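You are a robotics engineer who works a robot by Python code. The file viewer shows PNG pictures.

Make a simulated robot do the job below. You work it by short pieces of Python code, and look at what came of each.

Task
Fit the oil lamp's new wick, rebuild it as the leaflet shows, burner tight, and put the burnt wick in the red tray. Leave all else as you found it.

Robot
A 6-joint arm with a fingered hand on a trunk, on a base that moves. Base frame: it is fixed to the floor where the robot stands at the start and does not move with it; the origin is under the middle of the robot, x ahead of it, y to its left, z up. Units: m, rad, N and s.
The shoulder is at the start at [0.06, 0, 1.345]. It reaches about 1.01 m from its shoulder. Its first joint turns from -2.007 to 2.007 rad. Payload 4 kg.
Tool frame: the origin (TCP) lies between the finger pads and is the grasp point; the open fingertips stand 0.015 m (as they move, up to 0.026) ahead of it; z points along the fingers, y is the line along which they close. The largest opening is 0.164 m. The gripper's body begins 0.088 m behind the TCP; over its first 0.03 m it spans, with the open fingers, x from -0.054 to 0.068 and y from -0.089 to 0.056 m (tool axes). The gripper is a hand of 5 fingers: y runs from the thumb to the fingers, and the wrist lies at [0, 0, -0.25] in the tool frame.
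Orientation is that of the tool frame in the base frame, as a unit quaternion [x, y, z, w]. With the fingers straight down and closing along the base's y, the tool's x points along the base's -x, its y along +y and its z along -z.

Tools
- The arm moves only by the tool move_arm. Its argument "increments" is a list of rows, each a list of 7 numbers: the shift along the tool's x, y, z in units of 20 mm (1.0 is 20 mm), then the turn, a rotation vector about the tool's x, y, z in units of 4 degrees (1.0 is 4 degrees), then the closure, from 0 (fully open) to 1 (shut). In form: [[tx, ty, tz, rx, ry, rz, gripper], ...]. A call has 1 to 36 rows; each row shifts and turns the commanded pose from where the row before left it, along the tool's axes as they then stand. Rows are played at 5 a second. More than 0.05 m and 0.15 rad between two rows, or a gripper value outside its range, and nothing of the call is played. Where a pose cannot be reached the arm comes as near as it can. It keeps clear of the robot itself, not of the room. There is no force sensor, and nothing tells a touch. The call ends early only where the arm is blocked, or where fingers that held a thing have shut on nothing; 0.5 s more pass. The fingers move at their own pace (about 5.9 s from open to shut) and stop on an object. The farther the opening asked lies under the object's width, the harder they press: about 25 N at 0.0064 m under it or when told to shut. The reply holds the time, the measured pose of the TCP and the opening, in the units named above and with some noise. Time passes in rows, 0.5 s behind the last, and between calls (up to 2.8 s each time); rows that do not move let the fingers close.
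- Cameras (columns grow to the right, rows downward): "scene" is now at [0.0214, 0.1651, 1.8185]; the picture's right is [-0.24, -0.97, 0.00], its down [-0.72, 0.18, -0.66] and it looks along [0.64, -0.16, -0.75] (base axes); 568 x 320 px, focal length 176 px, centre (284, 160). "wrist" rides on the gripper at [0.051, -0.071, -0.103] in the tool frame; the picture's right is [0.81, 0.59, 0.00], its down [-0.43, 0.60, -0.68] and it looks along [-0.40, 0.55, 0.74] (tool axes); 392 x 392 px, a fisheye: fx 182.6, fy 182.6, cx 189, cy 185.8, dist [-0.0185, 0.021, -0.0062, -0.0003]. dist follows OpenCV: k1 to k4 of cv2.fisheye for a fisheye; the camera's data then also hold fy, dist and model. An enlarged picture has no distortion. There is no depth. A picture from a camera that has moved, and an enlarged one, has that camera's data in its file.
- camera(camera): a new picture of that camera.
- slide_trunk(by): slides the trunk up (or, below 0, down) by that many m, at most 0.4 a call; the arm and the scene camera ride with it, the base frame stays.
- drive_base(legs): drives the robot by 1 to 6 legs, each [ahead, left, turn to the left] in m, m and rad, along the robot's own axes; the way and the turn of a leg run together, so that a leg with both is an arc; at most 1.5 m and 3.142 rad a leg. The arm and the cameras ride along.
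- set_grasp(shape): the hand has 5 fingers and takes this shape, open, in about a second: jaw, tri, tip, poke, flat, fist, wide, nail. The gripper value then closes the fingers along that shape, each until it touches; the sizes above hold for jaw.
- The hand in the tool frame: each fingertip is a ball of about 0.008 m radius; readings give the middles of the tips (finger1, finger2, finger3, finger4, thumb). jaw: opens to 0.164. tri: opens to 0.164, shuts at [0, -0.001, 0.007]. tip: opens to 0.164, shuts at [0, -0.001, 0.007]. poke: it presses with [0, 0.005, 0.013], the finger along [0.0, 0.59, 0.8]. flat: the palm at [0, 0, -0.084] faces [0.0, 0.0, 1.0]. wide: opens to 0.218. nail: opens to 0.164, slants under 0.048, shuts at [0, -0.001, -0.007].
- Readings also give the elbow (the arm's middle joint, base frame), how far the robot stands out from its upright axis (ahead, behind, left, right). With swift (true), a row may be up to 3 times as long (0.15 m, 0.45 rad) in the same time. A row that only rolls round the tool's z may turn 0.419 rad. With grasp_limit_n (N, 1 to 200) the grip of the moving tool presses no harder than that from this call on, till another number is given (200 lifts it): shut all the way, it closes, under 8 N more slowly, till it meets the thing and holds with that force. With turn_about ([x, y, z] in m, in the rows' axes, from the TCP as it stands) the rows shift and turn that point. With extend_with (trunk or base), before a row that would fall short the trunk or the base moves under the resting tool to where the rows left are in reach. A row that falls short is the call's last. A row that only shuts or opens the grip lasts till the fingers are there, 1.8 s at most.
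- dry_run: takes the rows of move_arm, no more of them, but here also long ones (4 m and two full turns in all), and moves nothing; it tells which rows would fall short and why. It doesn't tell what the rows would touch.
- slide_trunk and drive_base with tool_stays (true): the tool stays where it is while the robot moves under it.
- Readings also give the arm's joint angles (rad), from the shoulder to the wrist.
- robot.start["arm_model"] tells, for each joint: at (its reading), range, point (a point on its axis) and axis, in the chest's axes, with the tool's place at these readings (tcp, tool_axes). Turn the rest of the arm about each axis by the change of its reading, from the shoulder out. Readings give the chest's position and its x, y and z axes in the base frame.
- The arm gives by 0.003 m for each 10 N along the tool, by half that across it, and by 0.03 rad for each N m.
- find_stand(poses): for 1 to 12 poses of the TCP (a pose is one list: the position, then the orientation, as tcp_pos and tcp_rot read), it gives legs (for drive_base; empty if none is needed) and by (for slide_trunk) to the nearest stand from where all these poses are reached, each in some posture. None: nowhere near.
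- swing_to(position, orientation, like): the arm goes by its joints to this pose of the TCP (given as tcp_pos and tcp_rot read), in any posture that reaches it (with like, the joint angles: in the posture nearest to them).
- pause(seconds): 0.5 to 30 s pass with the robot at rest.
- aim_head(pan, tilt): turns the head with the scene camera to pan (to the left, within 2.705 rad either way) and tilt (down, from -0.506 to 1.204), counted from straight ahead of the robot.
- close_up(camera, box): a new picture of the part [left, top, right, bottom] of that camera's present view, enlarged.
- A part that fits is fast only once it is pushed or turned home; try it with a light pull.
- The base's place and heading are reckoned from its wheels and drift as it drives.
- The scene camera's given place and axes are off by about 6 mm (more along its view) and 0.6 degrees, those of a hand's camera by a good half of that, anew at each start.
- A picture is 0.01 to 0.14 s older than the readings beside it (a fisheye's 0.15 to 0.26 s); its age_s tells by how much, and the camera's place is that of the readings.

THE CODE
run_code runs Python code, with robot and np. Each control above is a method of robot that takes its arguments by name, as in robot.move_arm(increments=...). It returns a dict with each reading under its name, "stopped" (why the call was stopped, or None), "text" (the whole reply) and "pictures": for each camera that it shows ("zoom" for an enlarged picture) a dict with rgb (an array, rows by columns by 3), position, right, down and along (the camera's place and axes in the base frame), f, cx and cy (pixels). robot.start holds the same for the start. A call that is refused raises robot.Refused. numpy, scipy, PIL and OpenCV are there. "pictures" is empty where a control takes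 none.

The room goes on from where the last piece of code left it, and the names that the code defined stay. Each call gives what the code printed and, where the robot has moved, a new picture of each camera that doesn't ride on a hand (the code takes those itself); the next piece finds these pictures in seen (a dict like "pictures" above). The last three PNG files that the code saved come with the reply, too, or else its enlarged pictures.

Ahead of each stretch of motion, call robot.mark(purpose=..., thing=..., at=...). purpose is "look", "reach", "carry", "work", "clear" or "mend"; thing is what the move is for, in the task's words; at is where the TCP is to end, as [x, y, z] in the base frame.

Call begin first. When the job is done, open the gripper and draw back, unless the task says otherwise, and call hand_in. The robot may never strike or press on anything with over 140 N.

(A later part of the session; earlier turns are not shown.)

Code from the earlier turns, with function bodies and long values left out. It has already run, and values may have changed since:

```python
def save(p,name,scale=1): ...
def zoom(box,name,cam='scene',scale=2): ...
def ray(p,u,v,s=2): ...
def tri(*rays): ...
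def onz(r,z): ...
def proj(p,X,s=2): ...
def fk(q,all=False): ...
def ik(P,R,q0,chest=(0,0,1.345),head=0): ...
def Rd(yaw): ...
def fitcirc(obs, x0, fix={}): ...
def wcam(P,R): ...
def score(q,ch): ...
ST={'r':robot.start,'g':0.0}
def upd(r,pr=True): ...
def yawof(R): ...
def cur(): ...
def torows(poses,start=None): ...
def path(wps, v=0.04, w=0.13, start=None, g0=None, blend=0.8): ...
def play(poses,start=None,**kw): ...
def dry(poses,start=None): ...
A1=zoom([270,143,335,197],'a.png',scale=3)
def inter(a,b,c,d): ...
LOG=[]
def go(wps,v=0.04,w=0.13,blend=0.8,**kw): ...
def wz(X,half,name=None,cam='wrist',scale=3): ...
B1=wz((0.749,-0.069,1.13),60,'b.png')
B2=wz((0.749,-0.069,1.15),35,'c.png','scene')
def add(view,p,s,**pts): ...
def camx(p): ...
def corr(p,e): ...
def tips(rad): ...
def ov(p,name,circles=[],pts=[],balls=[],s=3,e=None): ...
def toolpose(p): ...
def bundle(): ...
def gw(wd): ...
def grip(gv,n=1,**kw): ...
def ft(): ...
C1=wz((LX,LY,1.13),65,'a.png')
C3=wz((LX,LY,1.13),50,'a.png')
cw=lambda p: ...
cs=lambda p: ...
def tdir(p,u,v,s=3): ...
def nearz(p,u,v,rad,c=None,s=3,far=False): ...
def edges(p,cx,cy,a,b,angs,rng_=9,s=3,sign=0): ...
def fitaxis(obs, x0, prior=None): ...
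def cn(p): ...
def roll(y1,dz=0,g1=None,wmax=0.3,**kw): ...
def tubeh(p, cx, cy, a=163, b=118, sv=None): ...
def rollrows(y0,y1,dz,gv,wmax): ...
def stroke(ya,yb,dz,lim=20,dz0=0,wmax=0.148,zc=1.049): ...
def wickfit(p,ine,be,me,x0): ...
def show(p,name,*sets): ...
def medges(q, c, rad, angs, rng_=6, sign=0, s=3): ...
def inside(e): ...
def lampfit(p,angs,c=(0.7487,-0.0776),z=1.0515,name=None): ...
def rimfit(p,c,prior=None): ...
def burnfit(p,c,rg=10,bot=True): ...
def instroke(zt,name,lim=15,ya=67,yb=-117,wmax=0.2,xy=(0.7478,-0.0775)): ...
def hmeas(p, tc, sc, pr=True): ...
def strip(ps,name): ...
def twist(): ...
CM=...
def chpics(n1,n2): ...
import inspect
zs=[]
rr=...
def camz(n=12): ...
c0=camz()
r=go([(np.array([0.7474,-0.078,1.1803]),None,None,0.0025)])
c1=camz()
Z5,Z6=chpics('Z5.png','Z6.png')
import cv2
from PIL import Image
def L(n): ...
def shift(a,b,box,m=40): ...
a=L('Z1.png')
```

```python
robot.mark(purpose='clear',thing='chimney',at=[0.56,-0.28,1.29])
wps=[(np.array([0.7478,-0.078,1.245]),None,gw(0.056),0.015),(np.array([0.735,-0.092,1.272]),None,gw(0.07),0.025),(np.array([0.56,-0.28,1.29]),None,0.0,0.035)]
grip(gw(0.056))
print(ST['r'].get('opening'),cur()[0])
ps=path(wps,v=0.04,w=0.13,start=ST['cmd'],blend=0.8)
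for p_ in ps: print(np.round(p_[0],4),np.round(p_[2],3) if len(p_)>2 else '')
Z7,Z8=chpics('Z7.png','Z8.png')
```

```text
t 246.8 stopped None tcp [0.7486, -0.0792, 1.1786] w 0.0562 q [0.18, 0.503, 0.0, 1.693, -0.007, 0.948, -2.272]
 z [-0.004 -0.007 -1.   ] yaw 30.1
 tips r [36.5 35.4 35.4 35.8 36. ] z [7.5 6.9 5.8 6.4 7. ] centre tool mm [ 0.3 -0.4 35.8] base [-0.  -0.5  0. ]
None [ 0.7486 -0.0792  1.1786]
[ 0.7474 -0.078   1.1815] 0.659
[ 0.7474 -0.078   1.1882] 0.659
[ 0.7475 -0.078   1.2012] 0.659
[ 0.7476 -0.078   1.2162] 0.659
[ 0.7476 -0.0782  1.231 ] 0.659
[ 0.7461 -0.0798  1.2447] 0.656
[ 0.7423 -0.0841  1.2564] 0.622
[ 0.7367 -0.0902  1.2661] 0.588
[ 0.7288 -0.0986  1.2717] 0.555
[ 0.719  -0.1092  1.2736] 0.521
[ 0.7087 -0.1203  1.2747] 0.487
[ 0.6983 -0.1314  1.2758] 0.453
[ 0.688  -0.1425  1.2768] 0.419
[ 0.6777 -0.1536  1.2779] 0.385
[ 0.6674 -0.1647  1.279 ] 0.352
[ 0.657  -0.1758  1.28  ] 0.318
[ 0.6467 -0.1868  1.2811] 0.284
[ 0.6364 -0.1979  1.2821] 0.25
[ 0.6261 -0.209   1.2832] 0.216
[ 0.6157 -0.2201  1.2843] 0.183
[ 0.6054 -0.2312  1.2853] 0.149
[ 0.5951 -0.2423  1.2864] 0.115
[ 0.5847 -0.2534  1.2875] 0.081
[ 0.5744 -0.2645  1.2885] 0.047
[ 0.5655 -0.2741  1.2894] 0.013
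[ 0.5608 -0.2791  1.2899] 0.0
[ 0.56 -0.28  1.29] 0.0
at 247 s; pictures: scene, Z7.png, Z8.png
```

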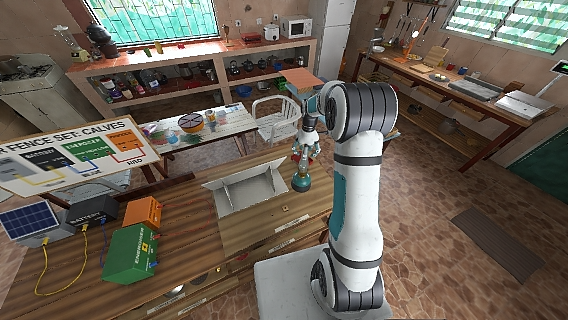

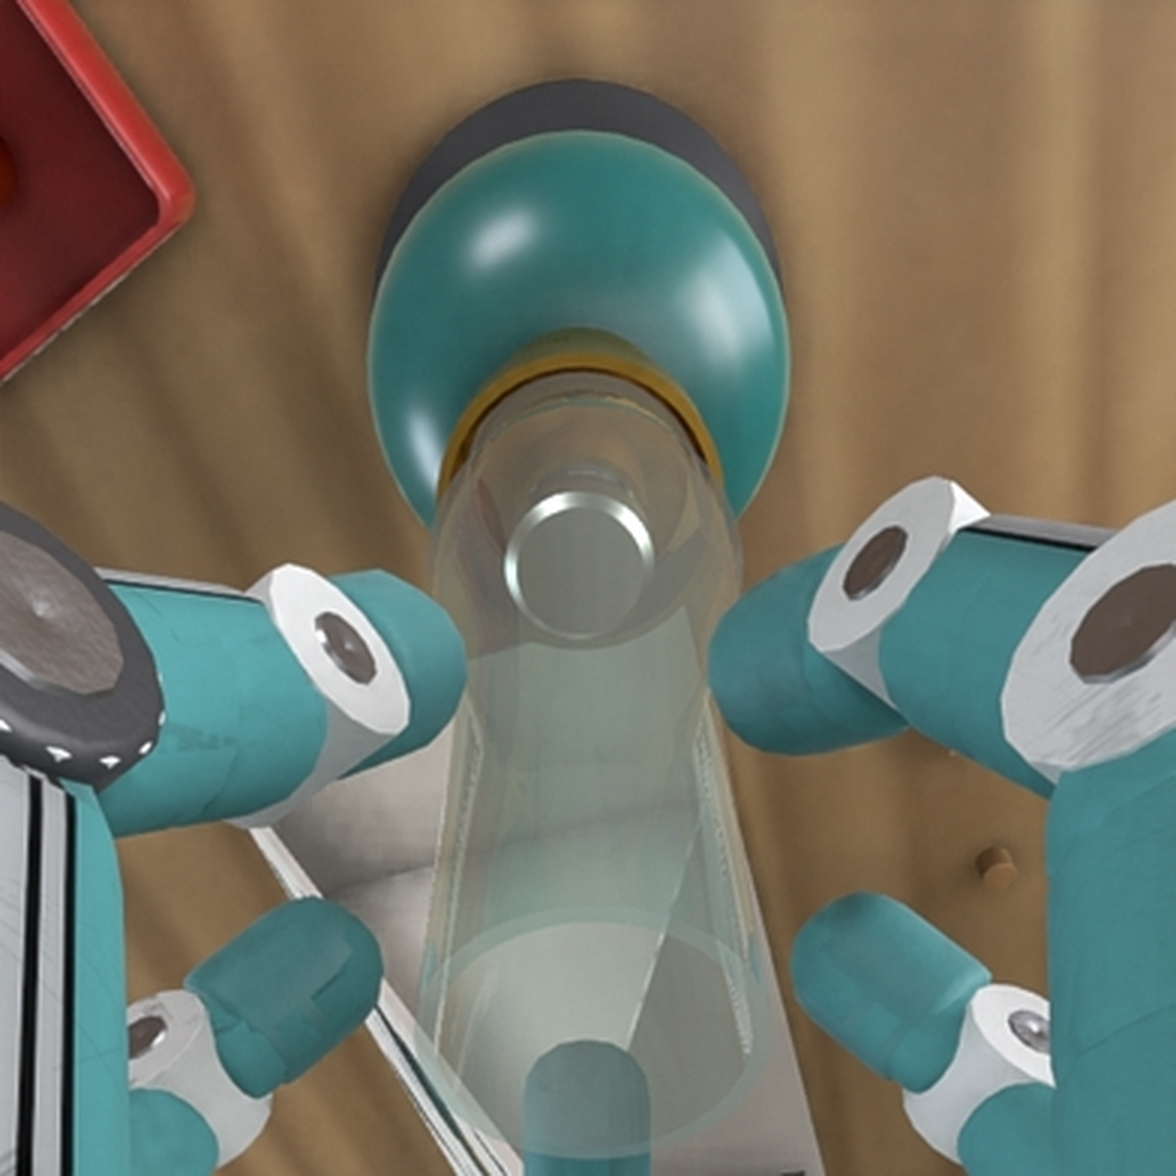

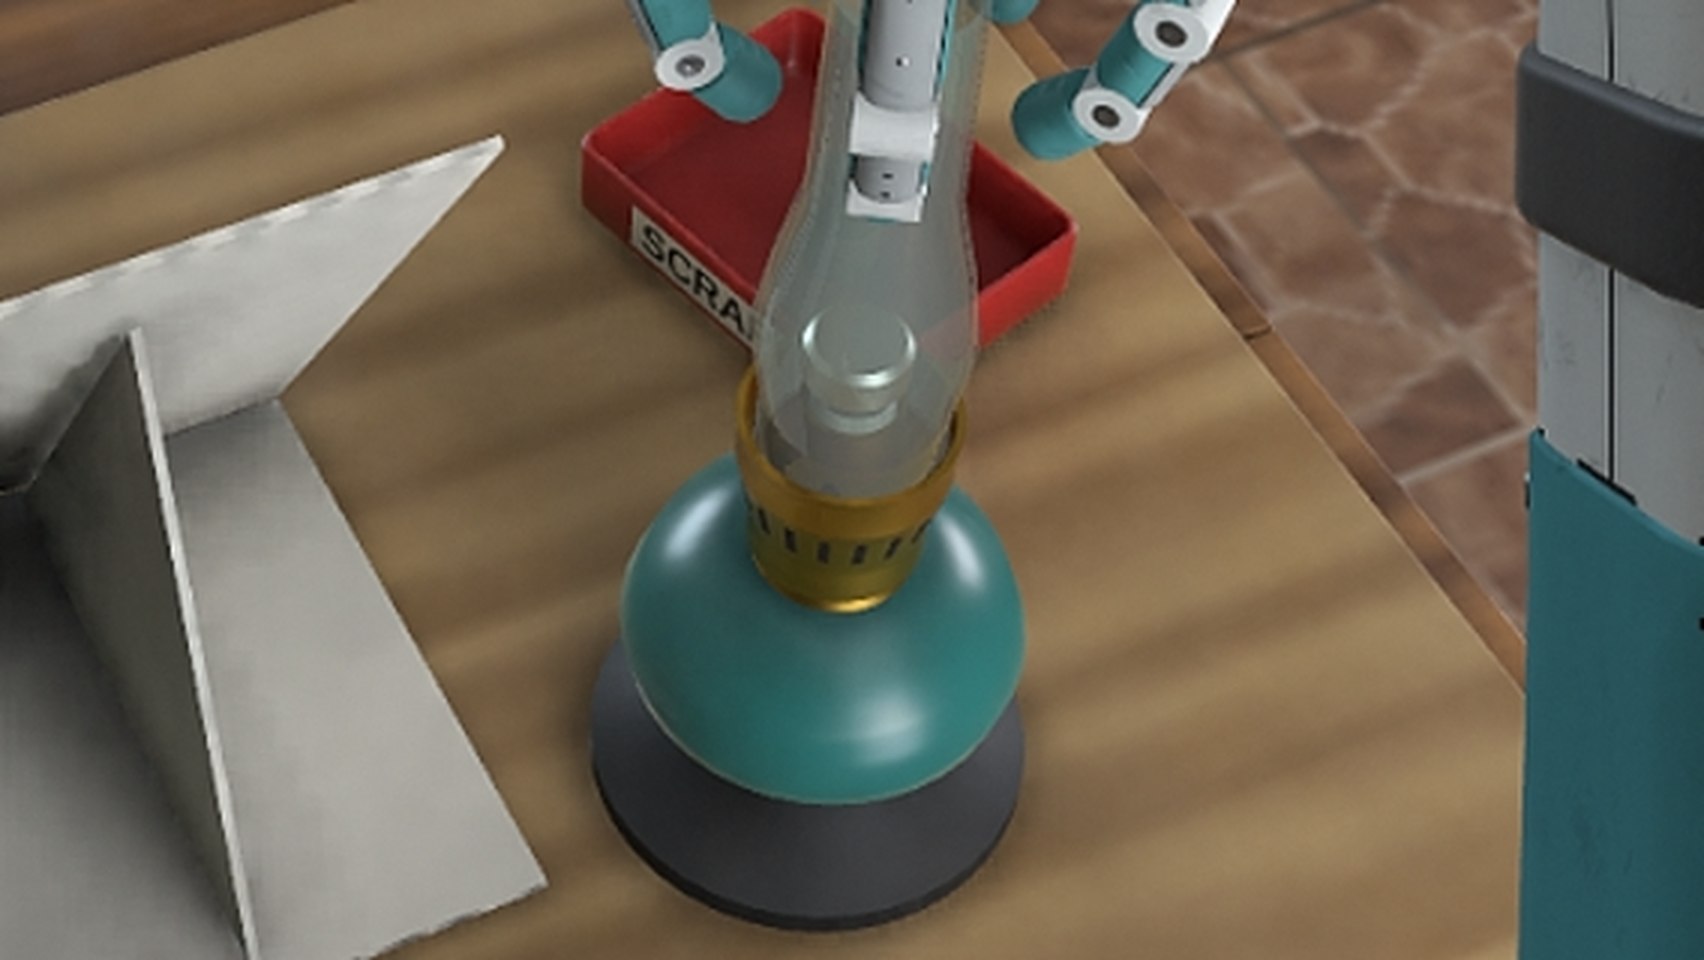

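```python
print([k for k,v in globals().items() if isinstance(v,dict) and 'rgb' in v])
print(CM)
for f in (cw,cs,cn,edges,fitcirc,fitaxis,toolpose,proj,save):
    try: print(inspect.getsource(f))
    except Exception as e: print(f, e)
Z9=zoom([270,143,335,197],'Z9.png','scene',3)
import os
print(sorted(os.listdir('.'),key=os.path.getmtime), os.getcwd())
```

```text
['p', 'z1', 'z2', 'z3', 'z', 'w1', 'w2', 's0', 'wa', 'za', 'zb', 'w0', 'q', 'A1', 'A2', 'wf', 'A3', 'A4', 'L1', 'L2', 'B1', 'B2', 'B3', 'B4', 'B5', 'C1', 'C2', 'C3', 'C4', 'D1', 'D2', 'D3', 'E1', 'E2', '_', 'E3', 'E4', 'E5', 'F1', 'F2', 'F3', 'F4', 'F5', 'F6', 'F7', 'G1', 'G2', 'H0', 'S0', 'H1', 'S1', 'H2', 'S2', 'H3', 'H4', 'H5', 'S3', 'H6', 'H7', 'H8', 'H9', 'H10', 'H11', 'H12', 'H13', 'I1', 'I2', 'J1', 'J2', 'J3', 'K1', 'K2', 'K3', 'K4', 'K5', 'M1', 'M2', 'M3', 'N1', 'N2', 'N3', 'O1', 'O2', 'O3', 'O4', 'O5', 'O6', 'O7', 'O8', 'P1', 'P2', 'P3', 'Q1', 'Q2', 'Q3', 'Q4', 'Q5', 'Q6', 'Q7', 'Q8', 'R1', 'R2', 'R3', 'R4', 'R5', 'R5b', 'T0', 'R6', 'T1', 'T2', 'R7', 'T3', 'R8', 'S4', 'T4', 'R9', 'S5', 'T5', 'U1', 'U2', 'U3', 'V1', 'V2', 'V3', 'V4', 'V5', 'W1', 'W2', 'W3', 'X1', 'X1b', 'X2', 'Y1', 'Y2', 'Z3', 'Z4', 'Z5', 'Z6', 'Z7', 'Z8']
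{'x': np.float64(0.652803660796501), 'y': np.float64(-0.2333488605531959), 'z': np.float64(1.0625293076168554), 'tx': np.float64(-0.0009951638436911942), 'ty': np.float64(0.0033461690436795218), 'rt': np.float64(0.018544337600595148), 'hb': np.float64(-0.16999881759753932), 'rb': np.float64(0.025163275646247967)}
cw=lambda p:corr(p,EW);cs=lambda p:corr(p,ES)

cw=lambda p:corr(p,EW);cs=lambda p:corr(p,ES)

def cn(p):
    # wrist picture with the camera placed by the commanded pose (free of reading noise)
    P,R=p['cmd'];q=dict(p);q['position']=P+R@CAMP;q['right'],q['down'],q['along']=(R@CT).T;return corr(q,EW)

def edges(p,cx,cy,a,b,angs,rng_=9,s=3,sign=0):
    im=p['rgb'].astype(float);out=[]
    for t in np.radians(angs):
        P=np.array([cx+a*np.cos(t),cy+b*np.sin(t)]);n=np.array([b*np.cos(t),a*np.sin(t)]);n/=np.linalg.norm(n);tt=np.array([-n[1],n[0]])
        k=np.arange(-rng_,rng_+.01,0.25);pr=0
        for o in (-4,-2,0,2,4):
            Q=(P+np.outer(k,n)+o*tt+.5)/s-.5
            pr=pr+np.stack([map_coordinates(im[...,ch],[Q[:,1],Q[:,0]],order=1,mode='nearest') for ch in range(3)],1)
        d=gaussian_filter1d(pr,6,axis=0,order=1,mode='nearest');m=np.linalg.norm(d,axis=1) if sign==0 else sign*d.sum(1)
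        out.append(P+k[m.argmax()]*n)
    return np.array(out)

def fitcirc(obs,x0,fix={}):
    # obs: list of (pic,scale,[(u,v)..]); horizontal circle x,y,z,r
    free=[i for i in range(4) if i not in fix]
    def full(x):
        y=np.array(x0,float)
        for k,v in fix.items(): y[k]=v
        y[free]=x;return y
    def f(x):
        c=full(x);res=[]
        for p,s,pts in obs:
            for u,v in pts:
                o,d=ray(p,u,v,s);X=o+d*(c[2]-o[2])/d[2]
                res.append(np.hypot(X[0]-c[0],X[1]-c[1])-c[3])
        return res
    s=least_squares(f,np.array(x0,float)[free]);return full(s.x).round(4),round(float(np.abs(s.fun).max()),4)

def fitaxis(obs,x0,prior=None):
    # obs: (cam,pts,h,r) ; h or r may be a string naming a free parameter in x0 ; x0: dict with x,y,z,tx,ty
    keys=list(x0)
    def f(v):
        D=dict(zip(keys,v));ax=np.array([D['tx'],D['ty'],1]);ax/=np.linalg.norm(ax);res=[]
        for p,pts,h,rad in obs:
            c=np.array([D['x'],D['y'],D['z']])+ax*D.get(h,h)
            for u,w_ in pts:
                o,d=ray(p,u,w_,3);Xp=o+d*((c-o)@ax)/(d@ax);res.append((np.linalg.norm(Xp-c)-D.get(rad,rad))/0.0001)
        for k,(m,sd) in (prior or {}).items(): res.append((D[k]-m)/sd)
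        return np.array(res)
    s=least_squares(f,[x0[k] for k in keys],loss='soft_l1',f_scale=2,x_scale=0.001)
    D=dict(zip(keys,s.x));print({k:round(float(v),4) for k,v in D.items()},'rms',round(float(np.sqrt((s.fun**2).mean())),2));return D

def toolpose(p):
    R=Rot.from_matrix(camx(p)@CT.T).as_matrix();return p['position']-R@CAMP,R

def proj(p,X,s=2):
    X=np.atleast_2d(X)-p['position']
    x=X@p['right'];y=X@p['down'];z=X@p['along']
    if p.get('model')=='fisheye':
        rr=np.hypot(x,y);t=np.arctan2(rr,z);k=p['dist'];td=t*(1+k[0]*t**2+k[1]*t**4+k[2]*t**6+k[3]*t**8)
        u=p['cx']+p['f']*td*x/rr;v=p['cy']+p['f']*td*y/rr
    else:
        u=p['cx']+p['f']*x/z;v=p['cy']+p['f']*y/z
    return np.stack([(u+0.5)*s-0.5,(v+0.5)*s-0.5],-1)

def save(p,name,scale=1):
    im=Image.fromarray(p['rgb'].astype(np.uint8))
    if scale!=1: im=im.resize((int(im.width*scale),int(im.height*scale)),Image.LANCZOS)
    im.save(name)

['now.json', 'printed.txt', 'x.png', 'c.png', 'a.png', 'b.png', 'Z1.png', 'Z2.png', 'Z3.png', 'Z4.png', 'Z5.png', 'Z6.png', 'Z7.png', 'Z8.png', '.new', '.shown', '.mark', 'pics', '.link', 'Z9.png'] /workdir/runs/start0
at 247 s; pictures: Z9.png
```

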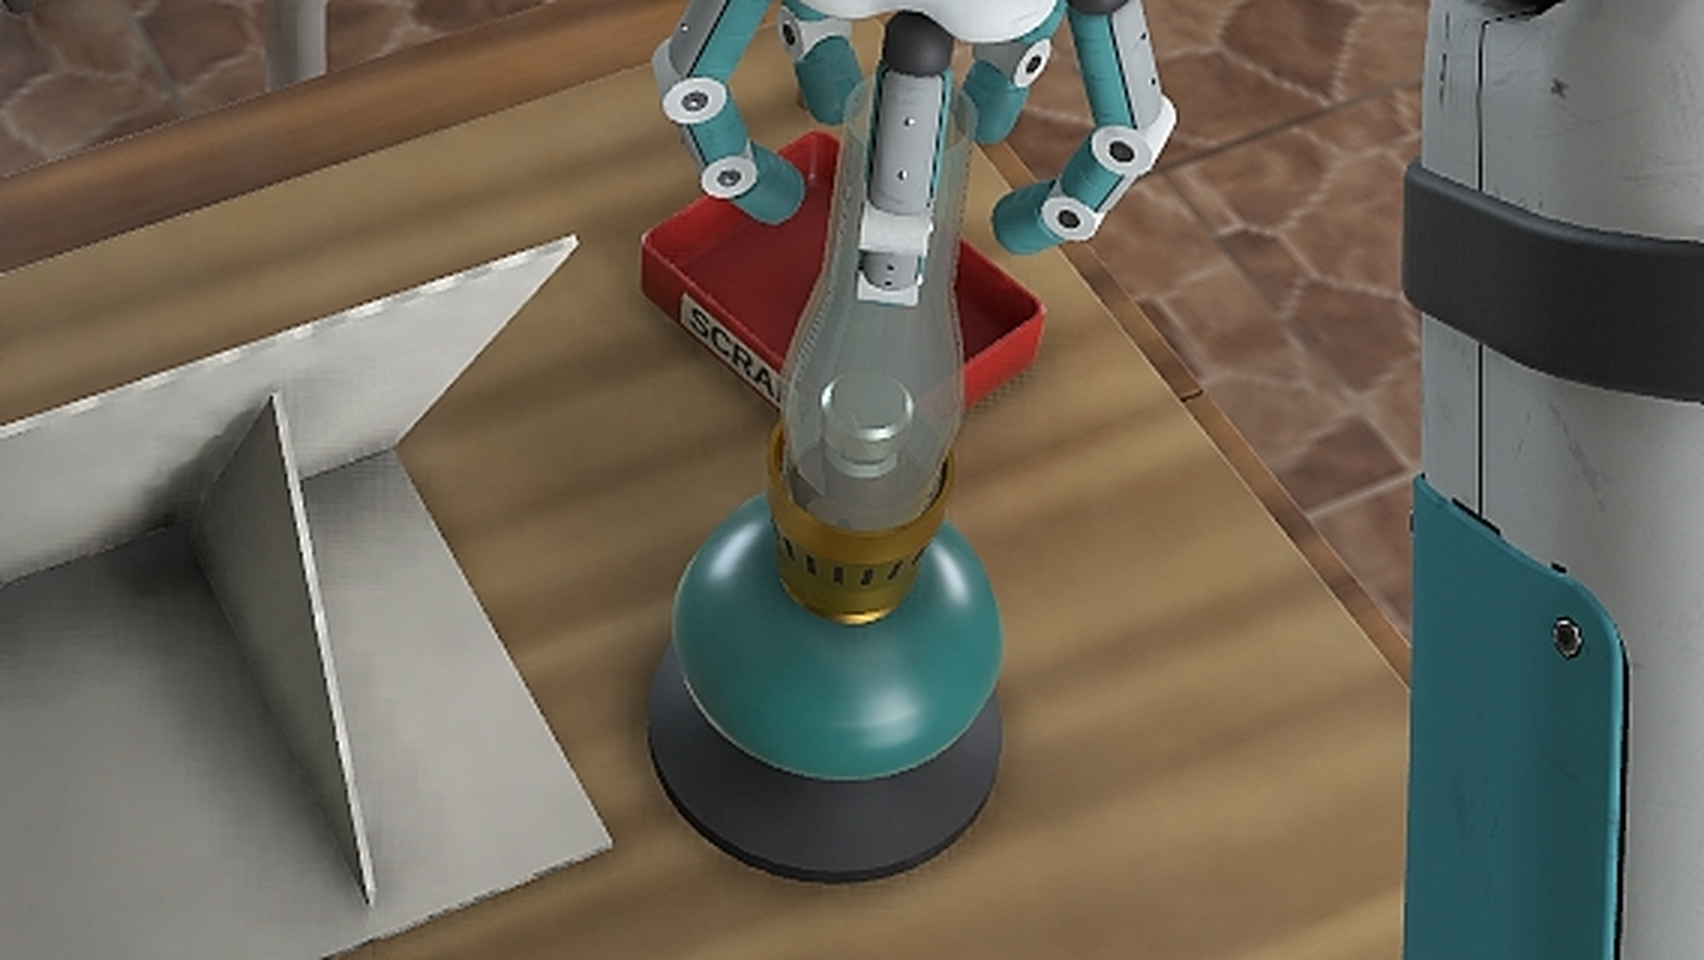

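```python
def up(p,s=3):
    im=Image.fromarray(p['rgb'].astype(np.uint8));return im.resize((im.width*s,im.height*s),Image.LANCZOS)
for n in ['A1','A2','A3','A4','L1','L2','B1','B2','B3','B4','B5','C1','C2','Z9','Z7']:
    p=globals()[n];print(n,p['rgb'].shape,np.round(p['position'],4),np.round(p['along'],3),round(p['f'],1))
a=up(A1).crop((620,20,1080,900));b=up(Z9).crop((620,20,1080,900))
im=Image.new('RGB',(920,880));im.paste(a,(0,0));im.paste(b,(460,0));im.resize((1380,1320),Image.LANCZOS).save('a.png')
names=['A2','A3','A4','B1','B2','B3','B4','B5']
im=Image.new('RGB',(1600,800))
for i,n in enumerate(names):
    t=Image.fromarray(globals()[n]['rgb'].astype(np.uint8));t.thumbnail((400,400));im.paste(t,(400*(i%4),400*(i//4)))
im.save('b.png')
```

```text
A1 (320, 568, 3) [0.1628 0.1861 1.8185] [ 0.644 -0.162 -0.747] 1044.5
A2 (320, 568, 3) [0.1628 0.1861 1.8185] [ 0.644 -0.162 -0.747] 1064.2
A3 (392, 392, 3) [ 0.477  -0.3582  1.273 ] [ 0.398  0.548 -0.736] 424.8
A4 (392, 392, 3) [ 0.477  -0.3582  1.273 ] [ 0.398  0.548 -0.736] 878.3
L1 (392, 392, 3) [0.9466 0.1974 1.4252] [-0.432  0.09  -0.898] 296.5
L2 (392, 392, 3) [0.9466 0.1974 1.4252] [-0.432  0.09  -0.898] 207.3
B1 (392, 392, 3) [ 0.7382 -0.1561  1.3389] [ 0.068  0.672 -0.737] 473.6
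B2 (320, 568, 3) [0.1636 0.1874 1.8183] [ 0.644 -0.162 -0.748] 805.8
B3 (392, 392, 3) [ 0.7382 -0.1561  1.3389] [ 0.068  0.672 -0.737] 204.9
B4 (392, 392, 3) [ 0.7382 -0.1561  1.3389] [ 0.068  0.672 -0.737] 557.1
B5 (392, 392, 3) [ 0.7382 -0.1561  1.3389] [ 0.068  0.672 -0.737] 338.9
C1 (392, 392, 3) [ 0.74   -0.166   1.2823] [ 0.068  0.671 -0.738] 461.3
C2 (320, 568, 3) [0.1639 0.1872 1.8183] [ 0.644 -0.162 -0.748] 805.8
Z9 (320, 568, 3) [0.1637 0.1873 1.8183] [ 0.644 -0.162 -0.748] 1044.5
Z7 (392, 392, 3) [ 0.7393 -0.1656  1.2831] [ 0.064  0.668 -0.742] 370.4
at 247 s; pictures: a.png, b.png
```

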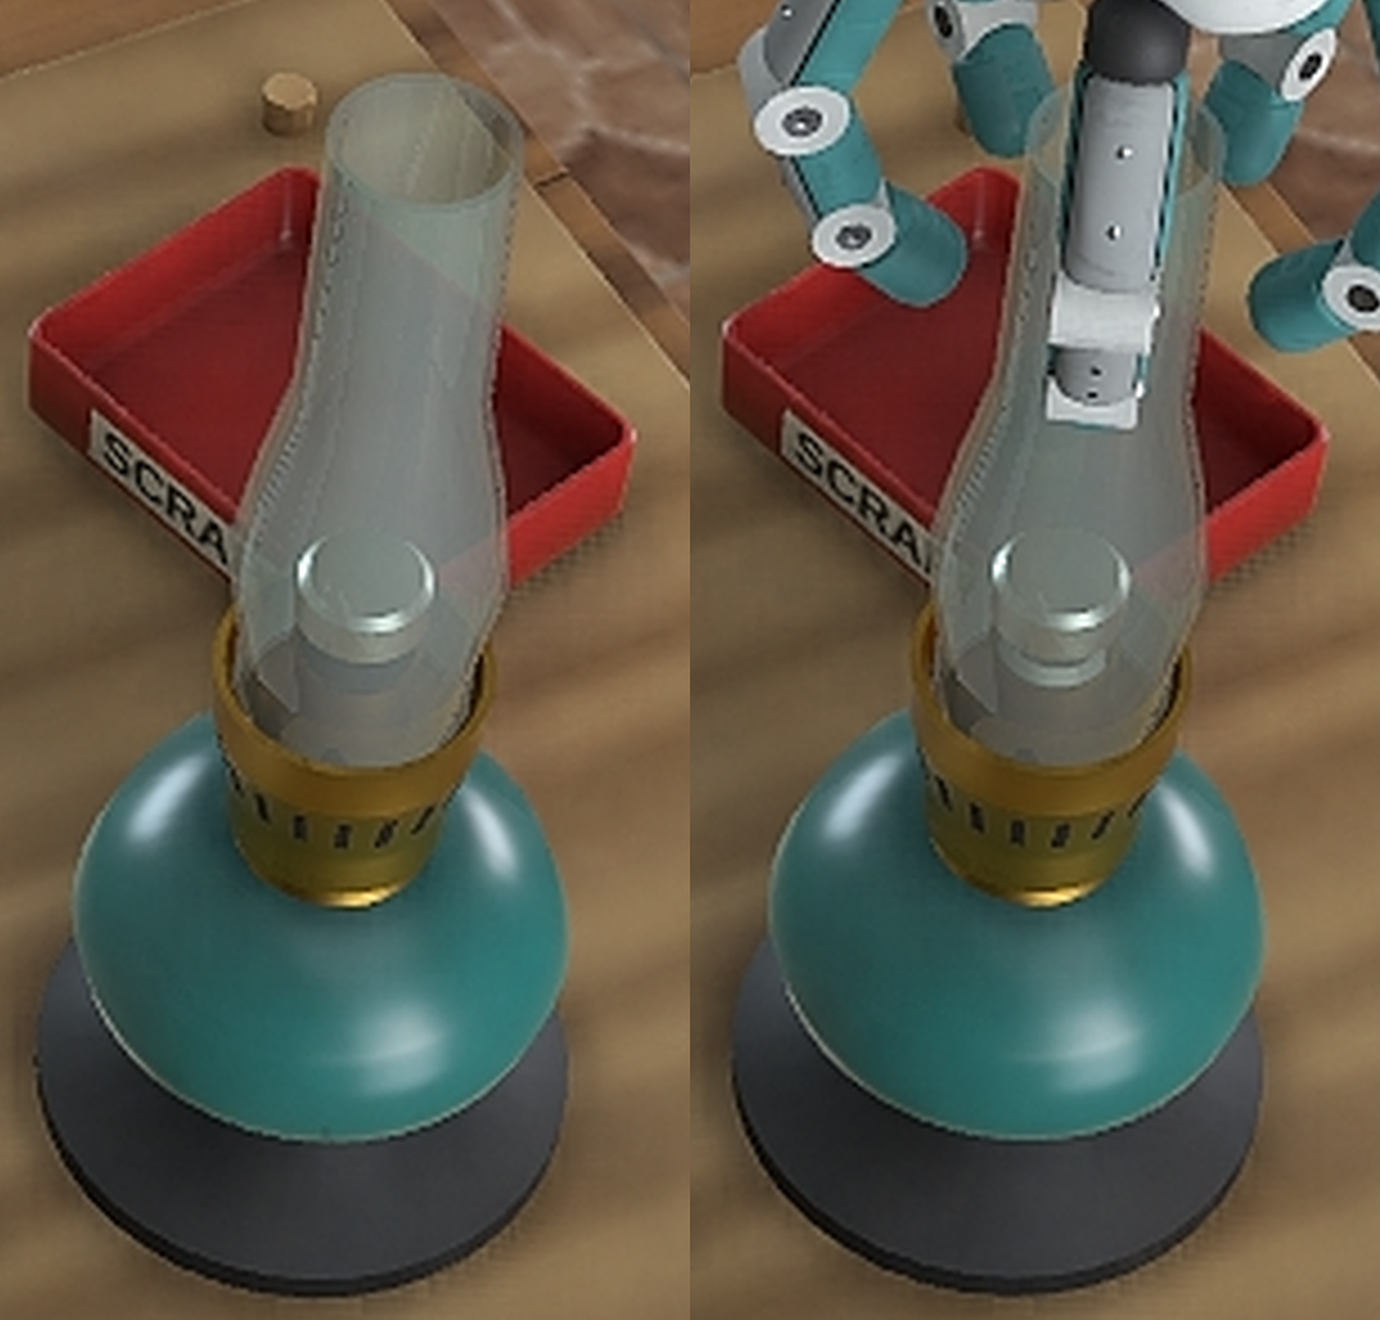

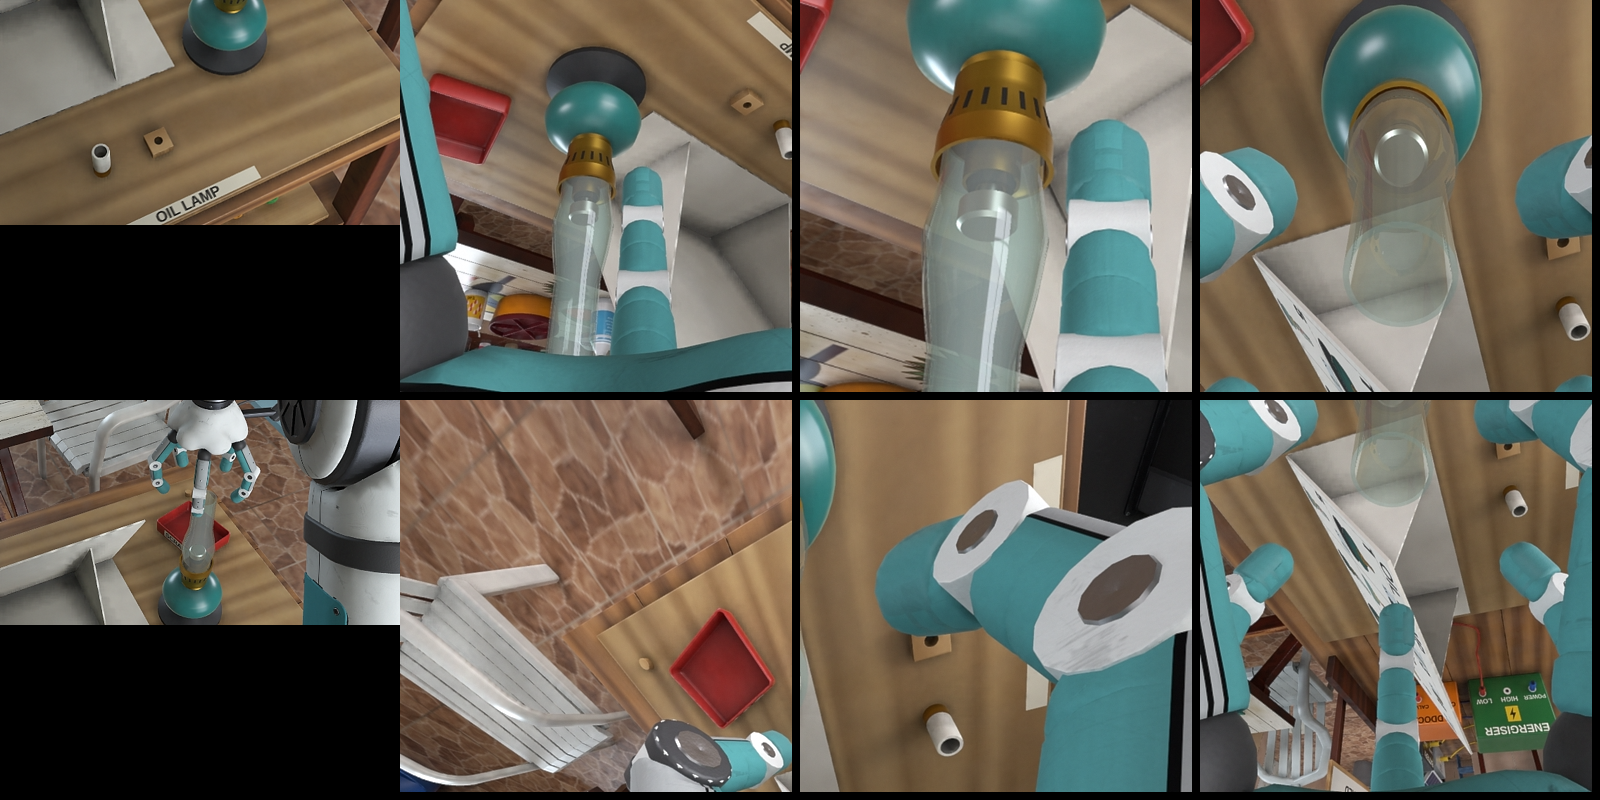

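```python
def Kp(p,s): return np.array([[p['f']*s,0,(p['cx']+.5)*s-.5],[0,p['f']*s,(p['cy']+.5)*s-.5],[0,0,1]])
H=Kp(Z7,3)@np.linalg.inv(Kp(C1,3))
w=cv2.warpPerspective(np.array(up(C1)),H,(1176,1176),flags=cv2.INTER_CUBIC)
Image.fromarray(w).save('a.png')
print(C1['cx'],C1['cy'],Z7['cx'],Z7['cy'])
for n in ['C3','C4','D1']:
    p=globals()[n];print(n,p['rgb'].shape,np.round(p['position'],4),round(p['f'],1))
H=Kp(Z7,3)@np.linalg.inv(Kp(C3,3))
if C3['rgb'].shape[0]==392: Image.fromarray(cv2.warpPerspective(np.array(up(C3)),H,(1176,1176),flags=cv2.INTER_CUBIC)).save('b.png')
```

```text
195.8 320.3 192.8 328.7
C3 (392, 392, 3) [ 0.7396 -0.1671  1.3577] 572.9
C4 (320, 568, 3) [0.1637 0.1873 1.8183] 1042.9
D1 (392, 392, 3) [ 0.6475 -0.3206  1.1537] 576.3
at 247 s; pictures: a.png, b.png
```

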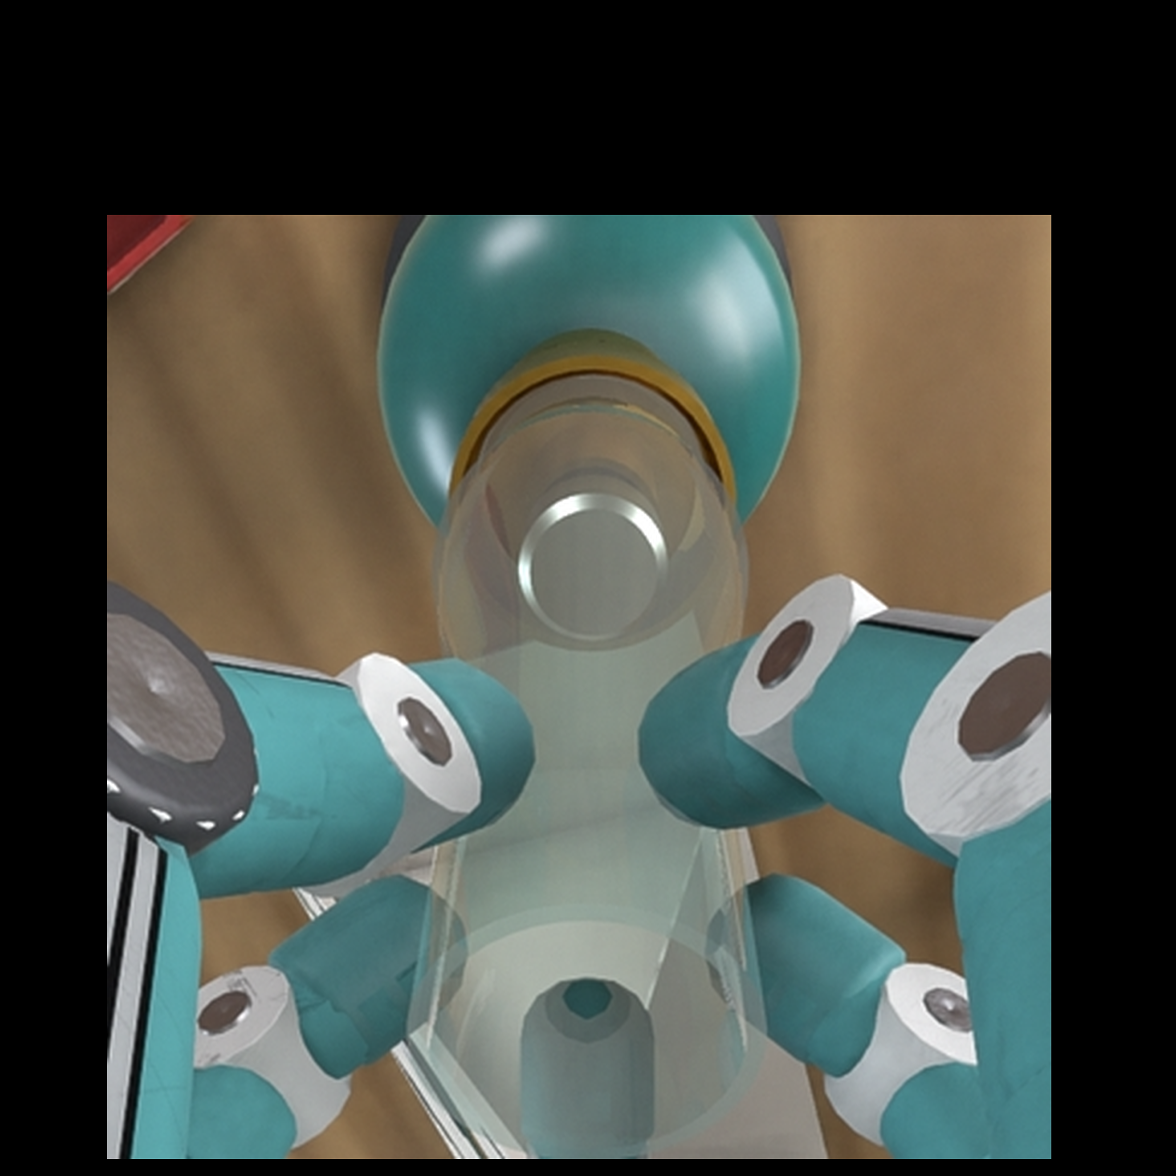

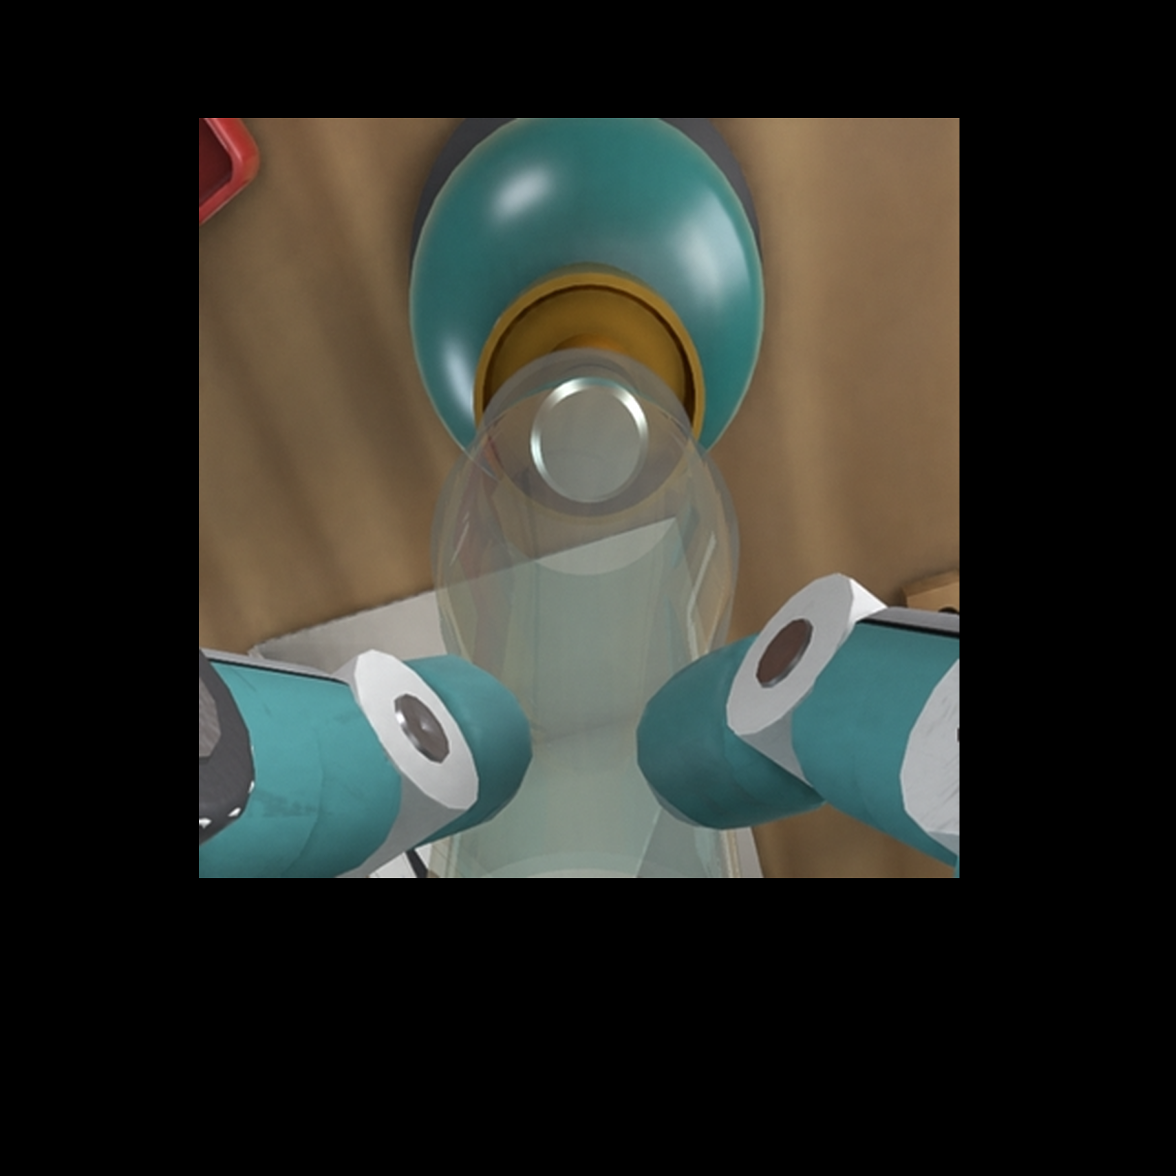

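```python
Z10=wz([0.7482,-0.0783,1.05],36,'Z10.png','wrist',3)
save(B1,'b.png',3)
a=L('Z5.png');b=L('Z7.png')
print('spreader',shift(a,b,(495,470,660,630)),'gallery',shift(a,b,(480,330,680,400)),'foot',shift(a,b,(470,60,690,170)),'tray',shift(a,b,(100,120,220,280)))
a=L('Z6.png');b=L('Z8.png')
print('gallery',shift(a,b,(740,500,950,620)),'arm',shift(a,b,(1500,30,1650,300)))
```

```text
spreader [-0.81 -1.36  0.99] gallery [-0.75 -0.8   0.98] foot [-0.48 -0.26  1.  ] tray [ 0.08 -0.68  1.  ]
gallery [-0.16 -0.1   1.  ] arm [0.07 0.12 1.  ]
at 247 s; pictures: Z10.png, b.png
```

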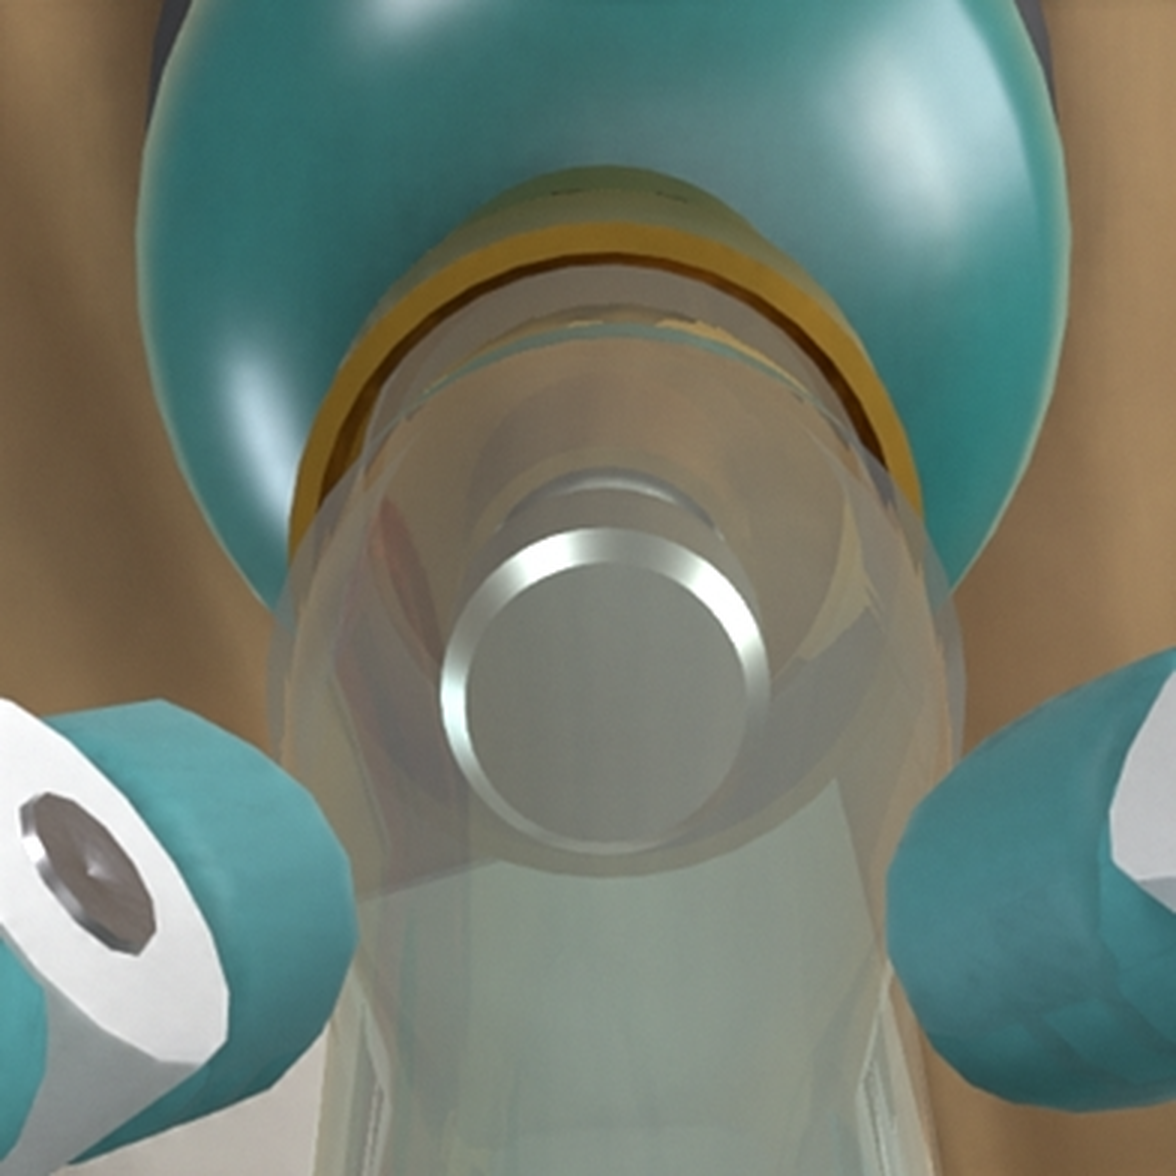

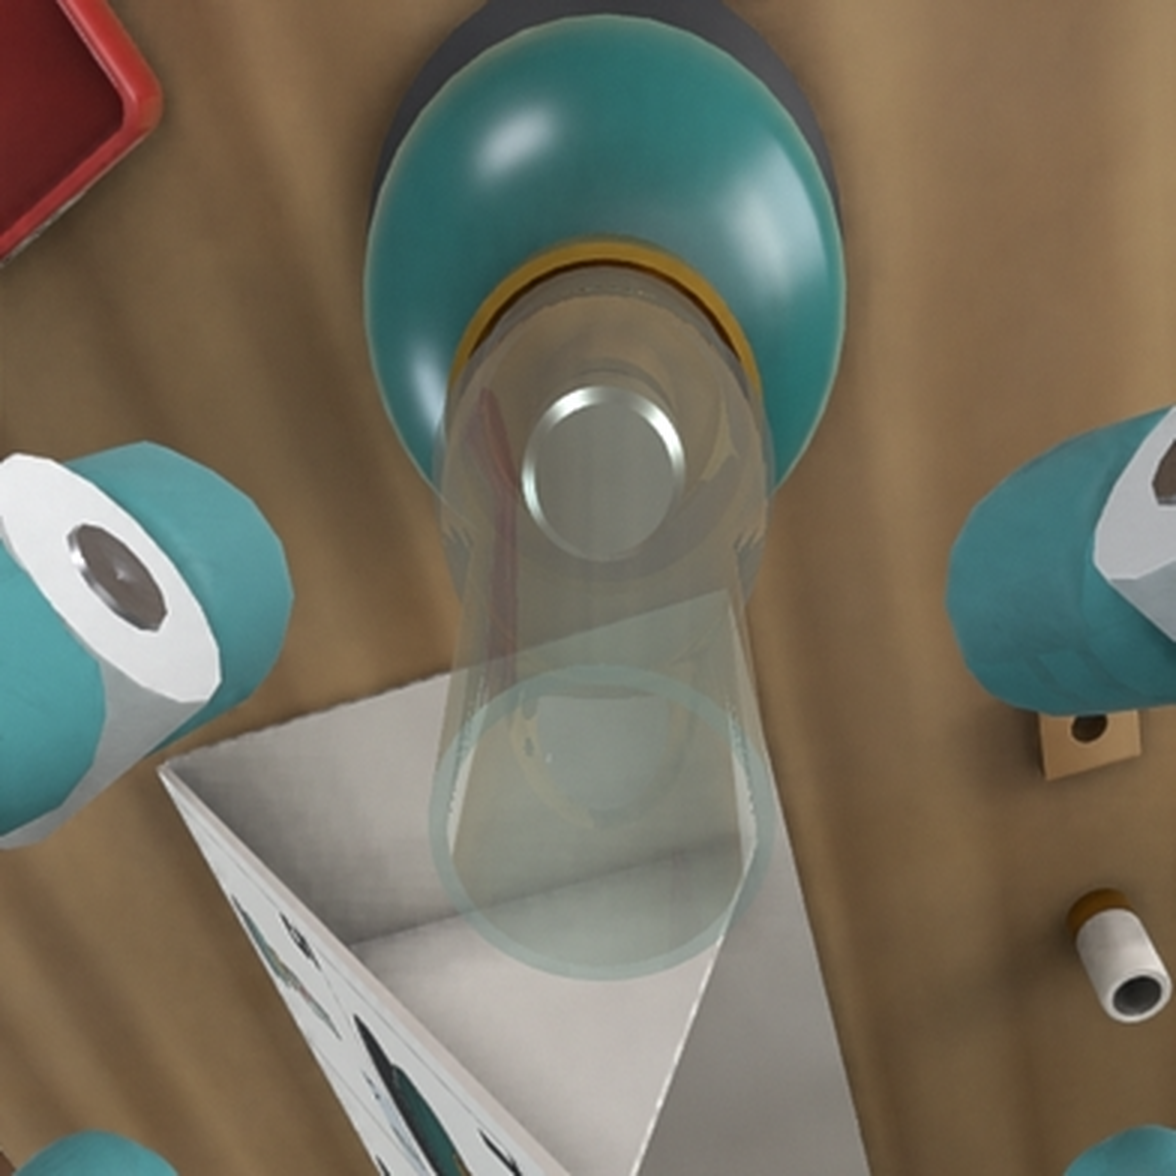

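```python
names=[n for n in ['C1','C3','D1','D2','D3','V3','V4','V5','W1','W2','W3','X1','X1b','Y1'] if globals()[n]['rgb'].shape[0]==392]
print(names)
from PIL import ImageDraw
im=Image.new('RGB',(5*380,2*760))
for i,n in enumerate(names[:10]):
    p=globals()[n];H=Kp(Z7,3)@np.linalg.inv(Kp(p,3));print(n,np.round(p['position'],4))
    w=Image.fromarray(cv2.warpPerspective(np.array(up(p)),H,(1176,1200),flags=cv2.INTER_CUBIC)).crop((360,300,810,1200)).resize((380,760))
    d=ImageDraw.Draw(w);d.text((5,5),n,fill=(255,255,0));y=(906-300)*760/900;d.line((0,y,60,y),fill=(255,0,0));d.line((320,y,380,y),fill=(255,0,0))
    im.paste(w,(380*(i%5),760*(i//5)))
im.save('a.png')
# did the lamp move when the chimney was first taken off?
def warpS(p): return cv2.cvtColor(cv2.warpPerspective(np.array(up(p)),Kp(Z9,3)@np.linalg.inv(Kp(p,3)),(1704,960),flags=cv2.INTER_CUBIC),cv2.COLOR_RGB2GRAY).astype(np.float32)
a=warpS(B2)
for n in ['C2','C4','Z9']:
    b=warpS(globals()[n]);print(n,'gallery',shift(a,b,(775,535,940,640),15),'font',shift(a,b,(660,560,1020,790),15),'tray',shift(a,b,(630,220,760,370),15))
for l in LOG[:7]: print(np.round(l[0][0],4),np.round((l[1][0]-l[0][0])*1000,1))
```

```text
['C1', 'C3', 'D1', 'D3', 'V3', 'V5', 'W1', 'W3', 'X1', 'X1b', 'Y1']
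C1 [ 0.74   -0.166   1.2823]
C3 [ 0.7396 -0.1671  1.3577]
D1 [ 0.6475 -0.3206  1.1537]
D3 [ 0.6475 -0.3205  1.1539]
V3 [ 0.6748 -0.1323  1.1851]
V5 [ 0.6757 -0.1318  1.171 ]
W1 [ 0.6485 -0.3225  1.1484]
W3 [ 0.6445 -0.321   1.1459]
X1 [ 0.7387 -0.1663  1.3398]
X1b [ 0.7387 -0.1663  1.3398]
C2 gallery [-0.41  0.52  0.96] font [-0.04  0.52  0.99] tray [-0.01  0.08  0.93]
C4 gallery [0.66 0.27 0.96] font [ 0.32 -0.18  0.94] tray [0.13 0.13 0.93]
Z9 gallery [ 2.3  -0.9   0.88] font [ 2.1  -0.94  0.98] tray [0.94 0.75 0.92]
[ 0.749 -0.069  1.235] [-1.8  1.2  1.9]
[ 0.7484 -0.0787  1.18  ] [-0.2 -0.3 -0.7]
[ 0.7484 -0.0787  1.255 ] [-0.3 -1.4 -0.3]
[ 0.655 -0.233  1.051] [ 1.3 -0.9 -0.3]
[ 0.7478 -0.0786  1.0728] [-0.5  0.7  0.4]
[ 0.7478 -0.0786  1.115 ] [ 0.3 -0.2 -1.2]
[0.608  0.0564 0.949 ] [-0.3 -0.7 -0.4]
at 247 s; pictures: a.png
```

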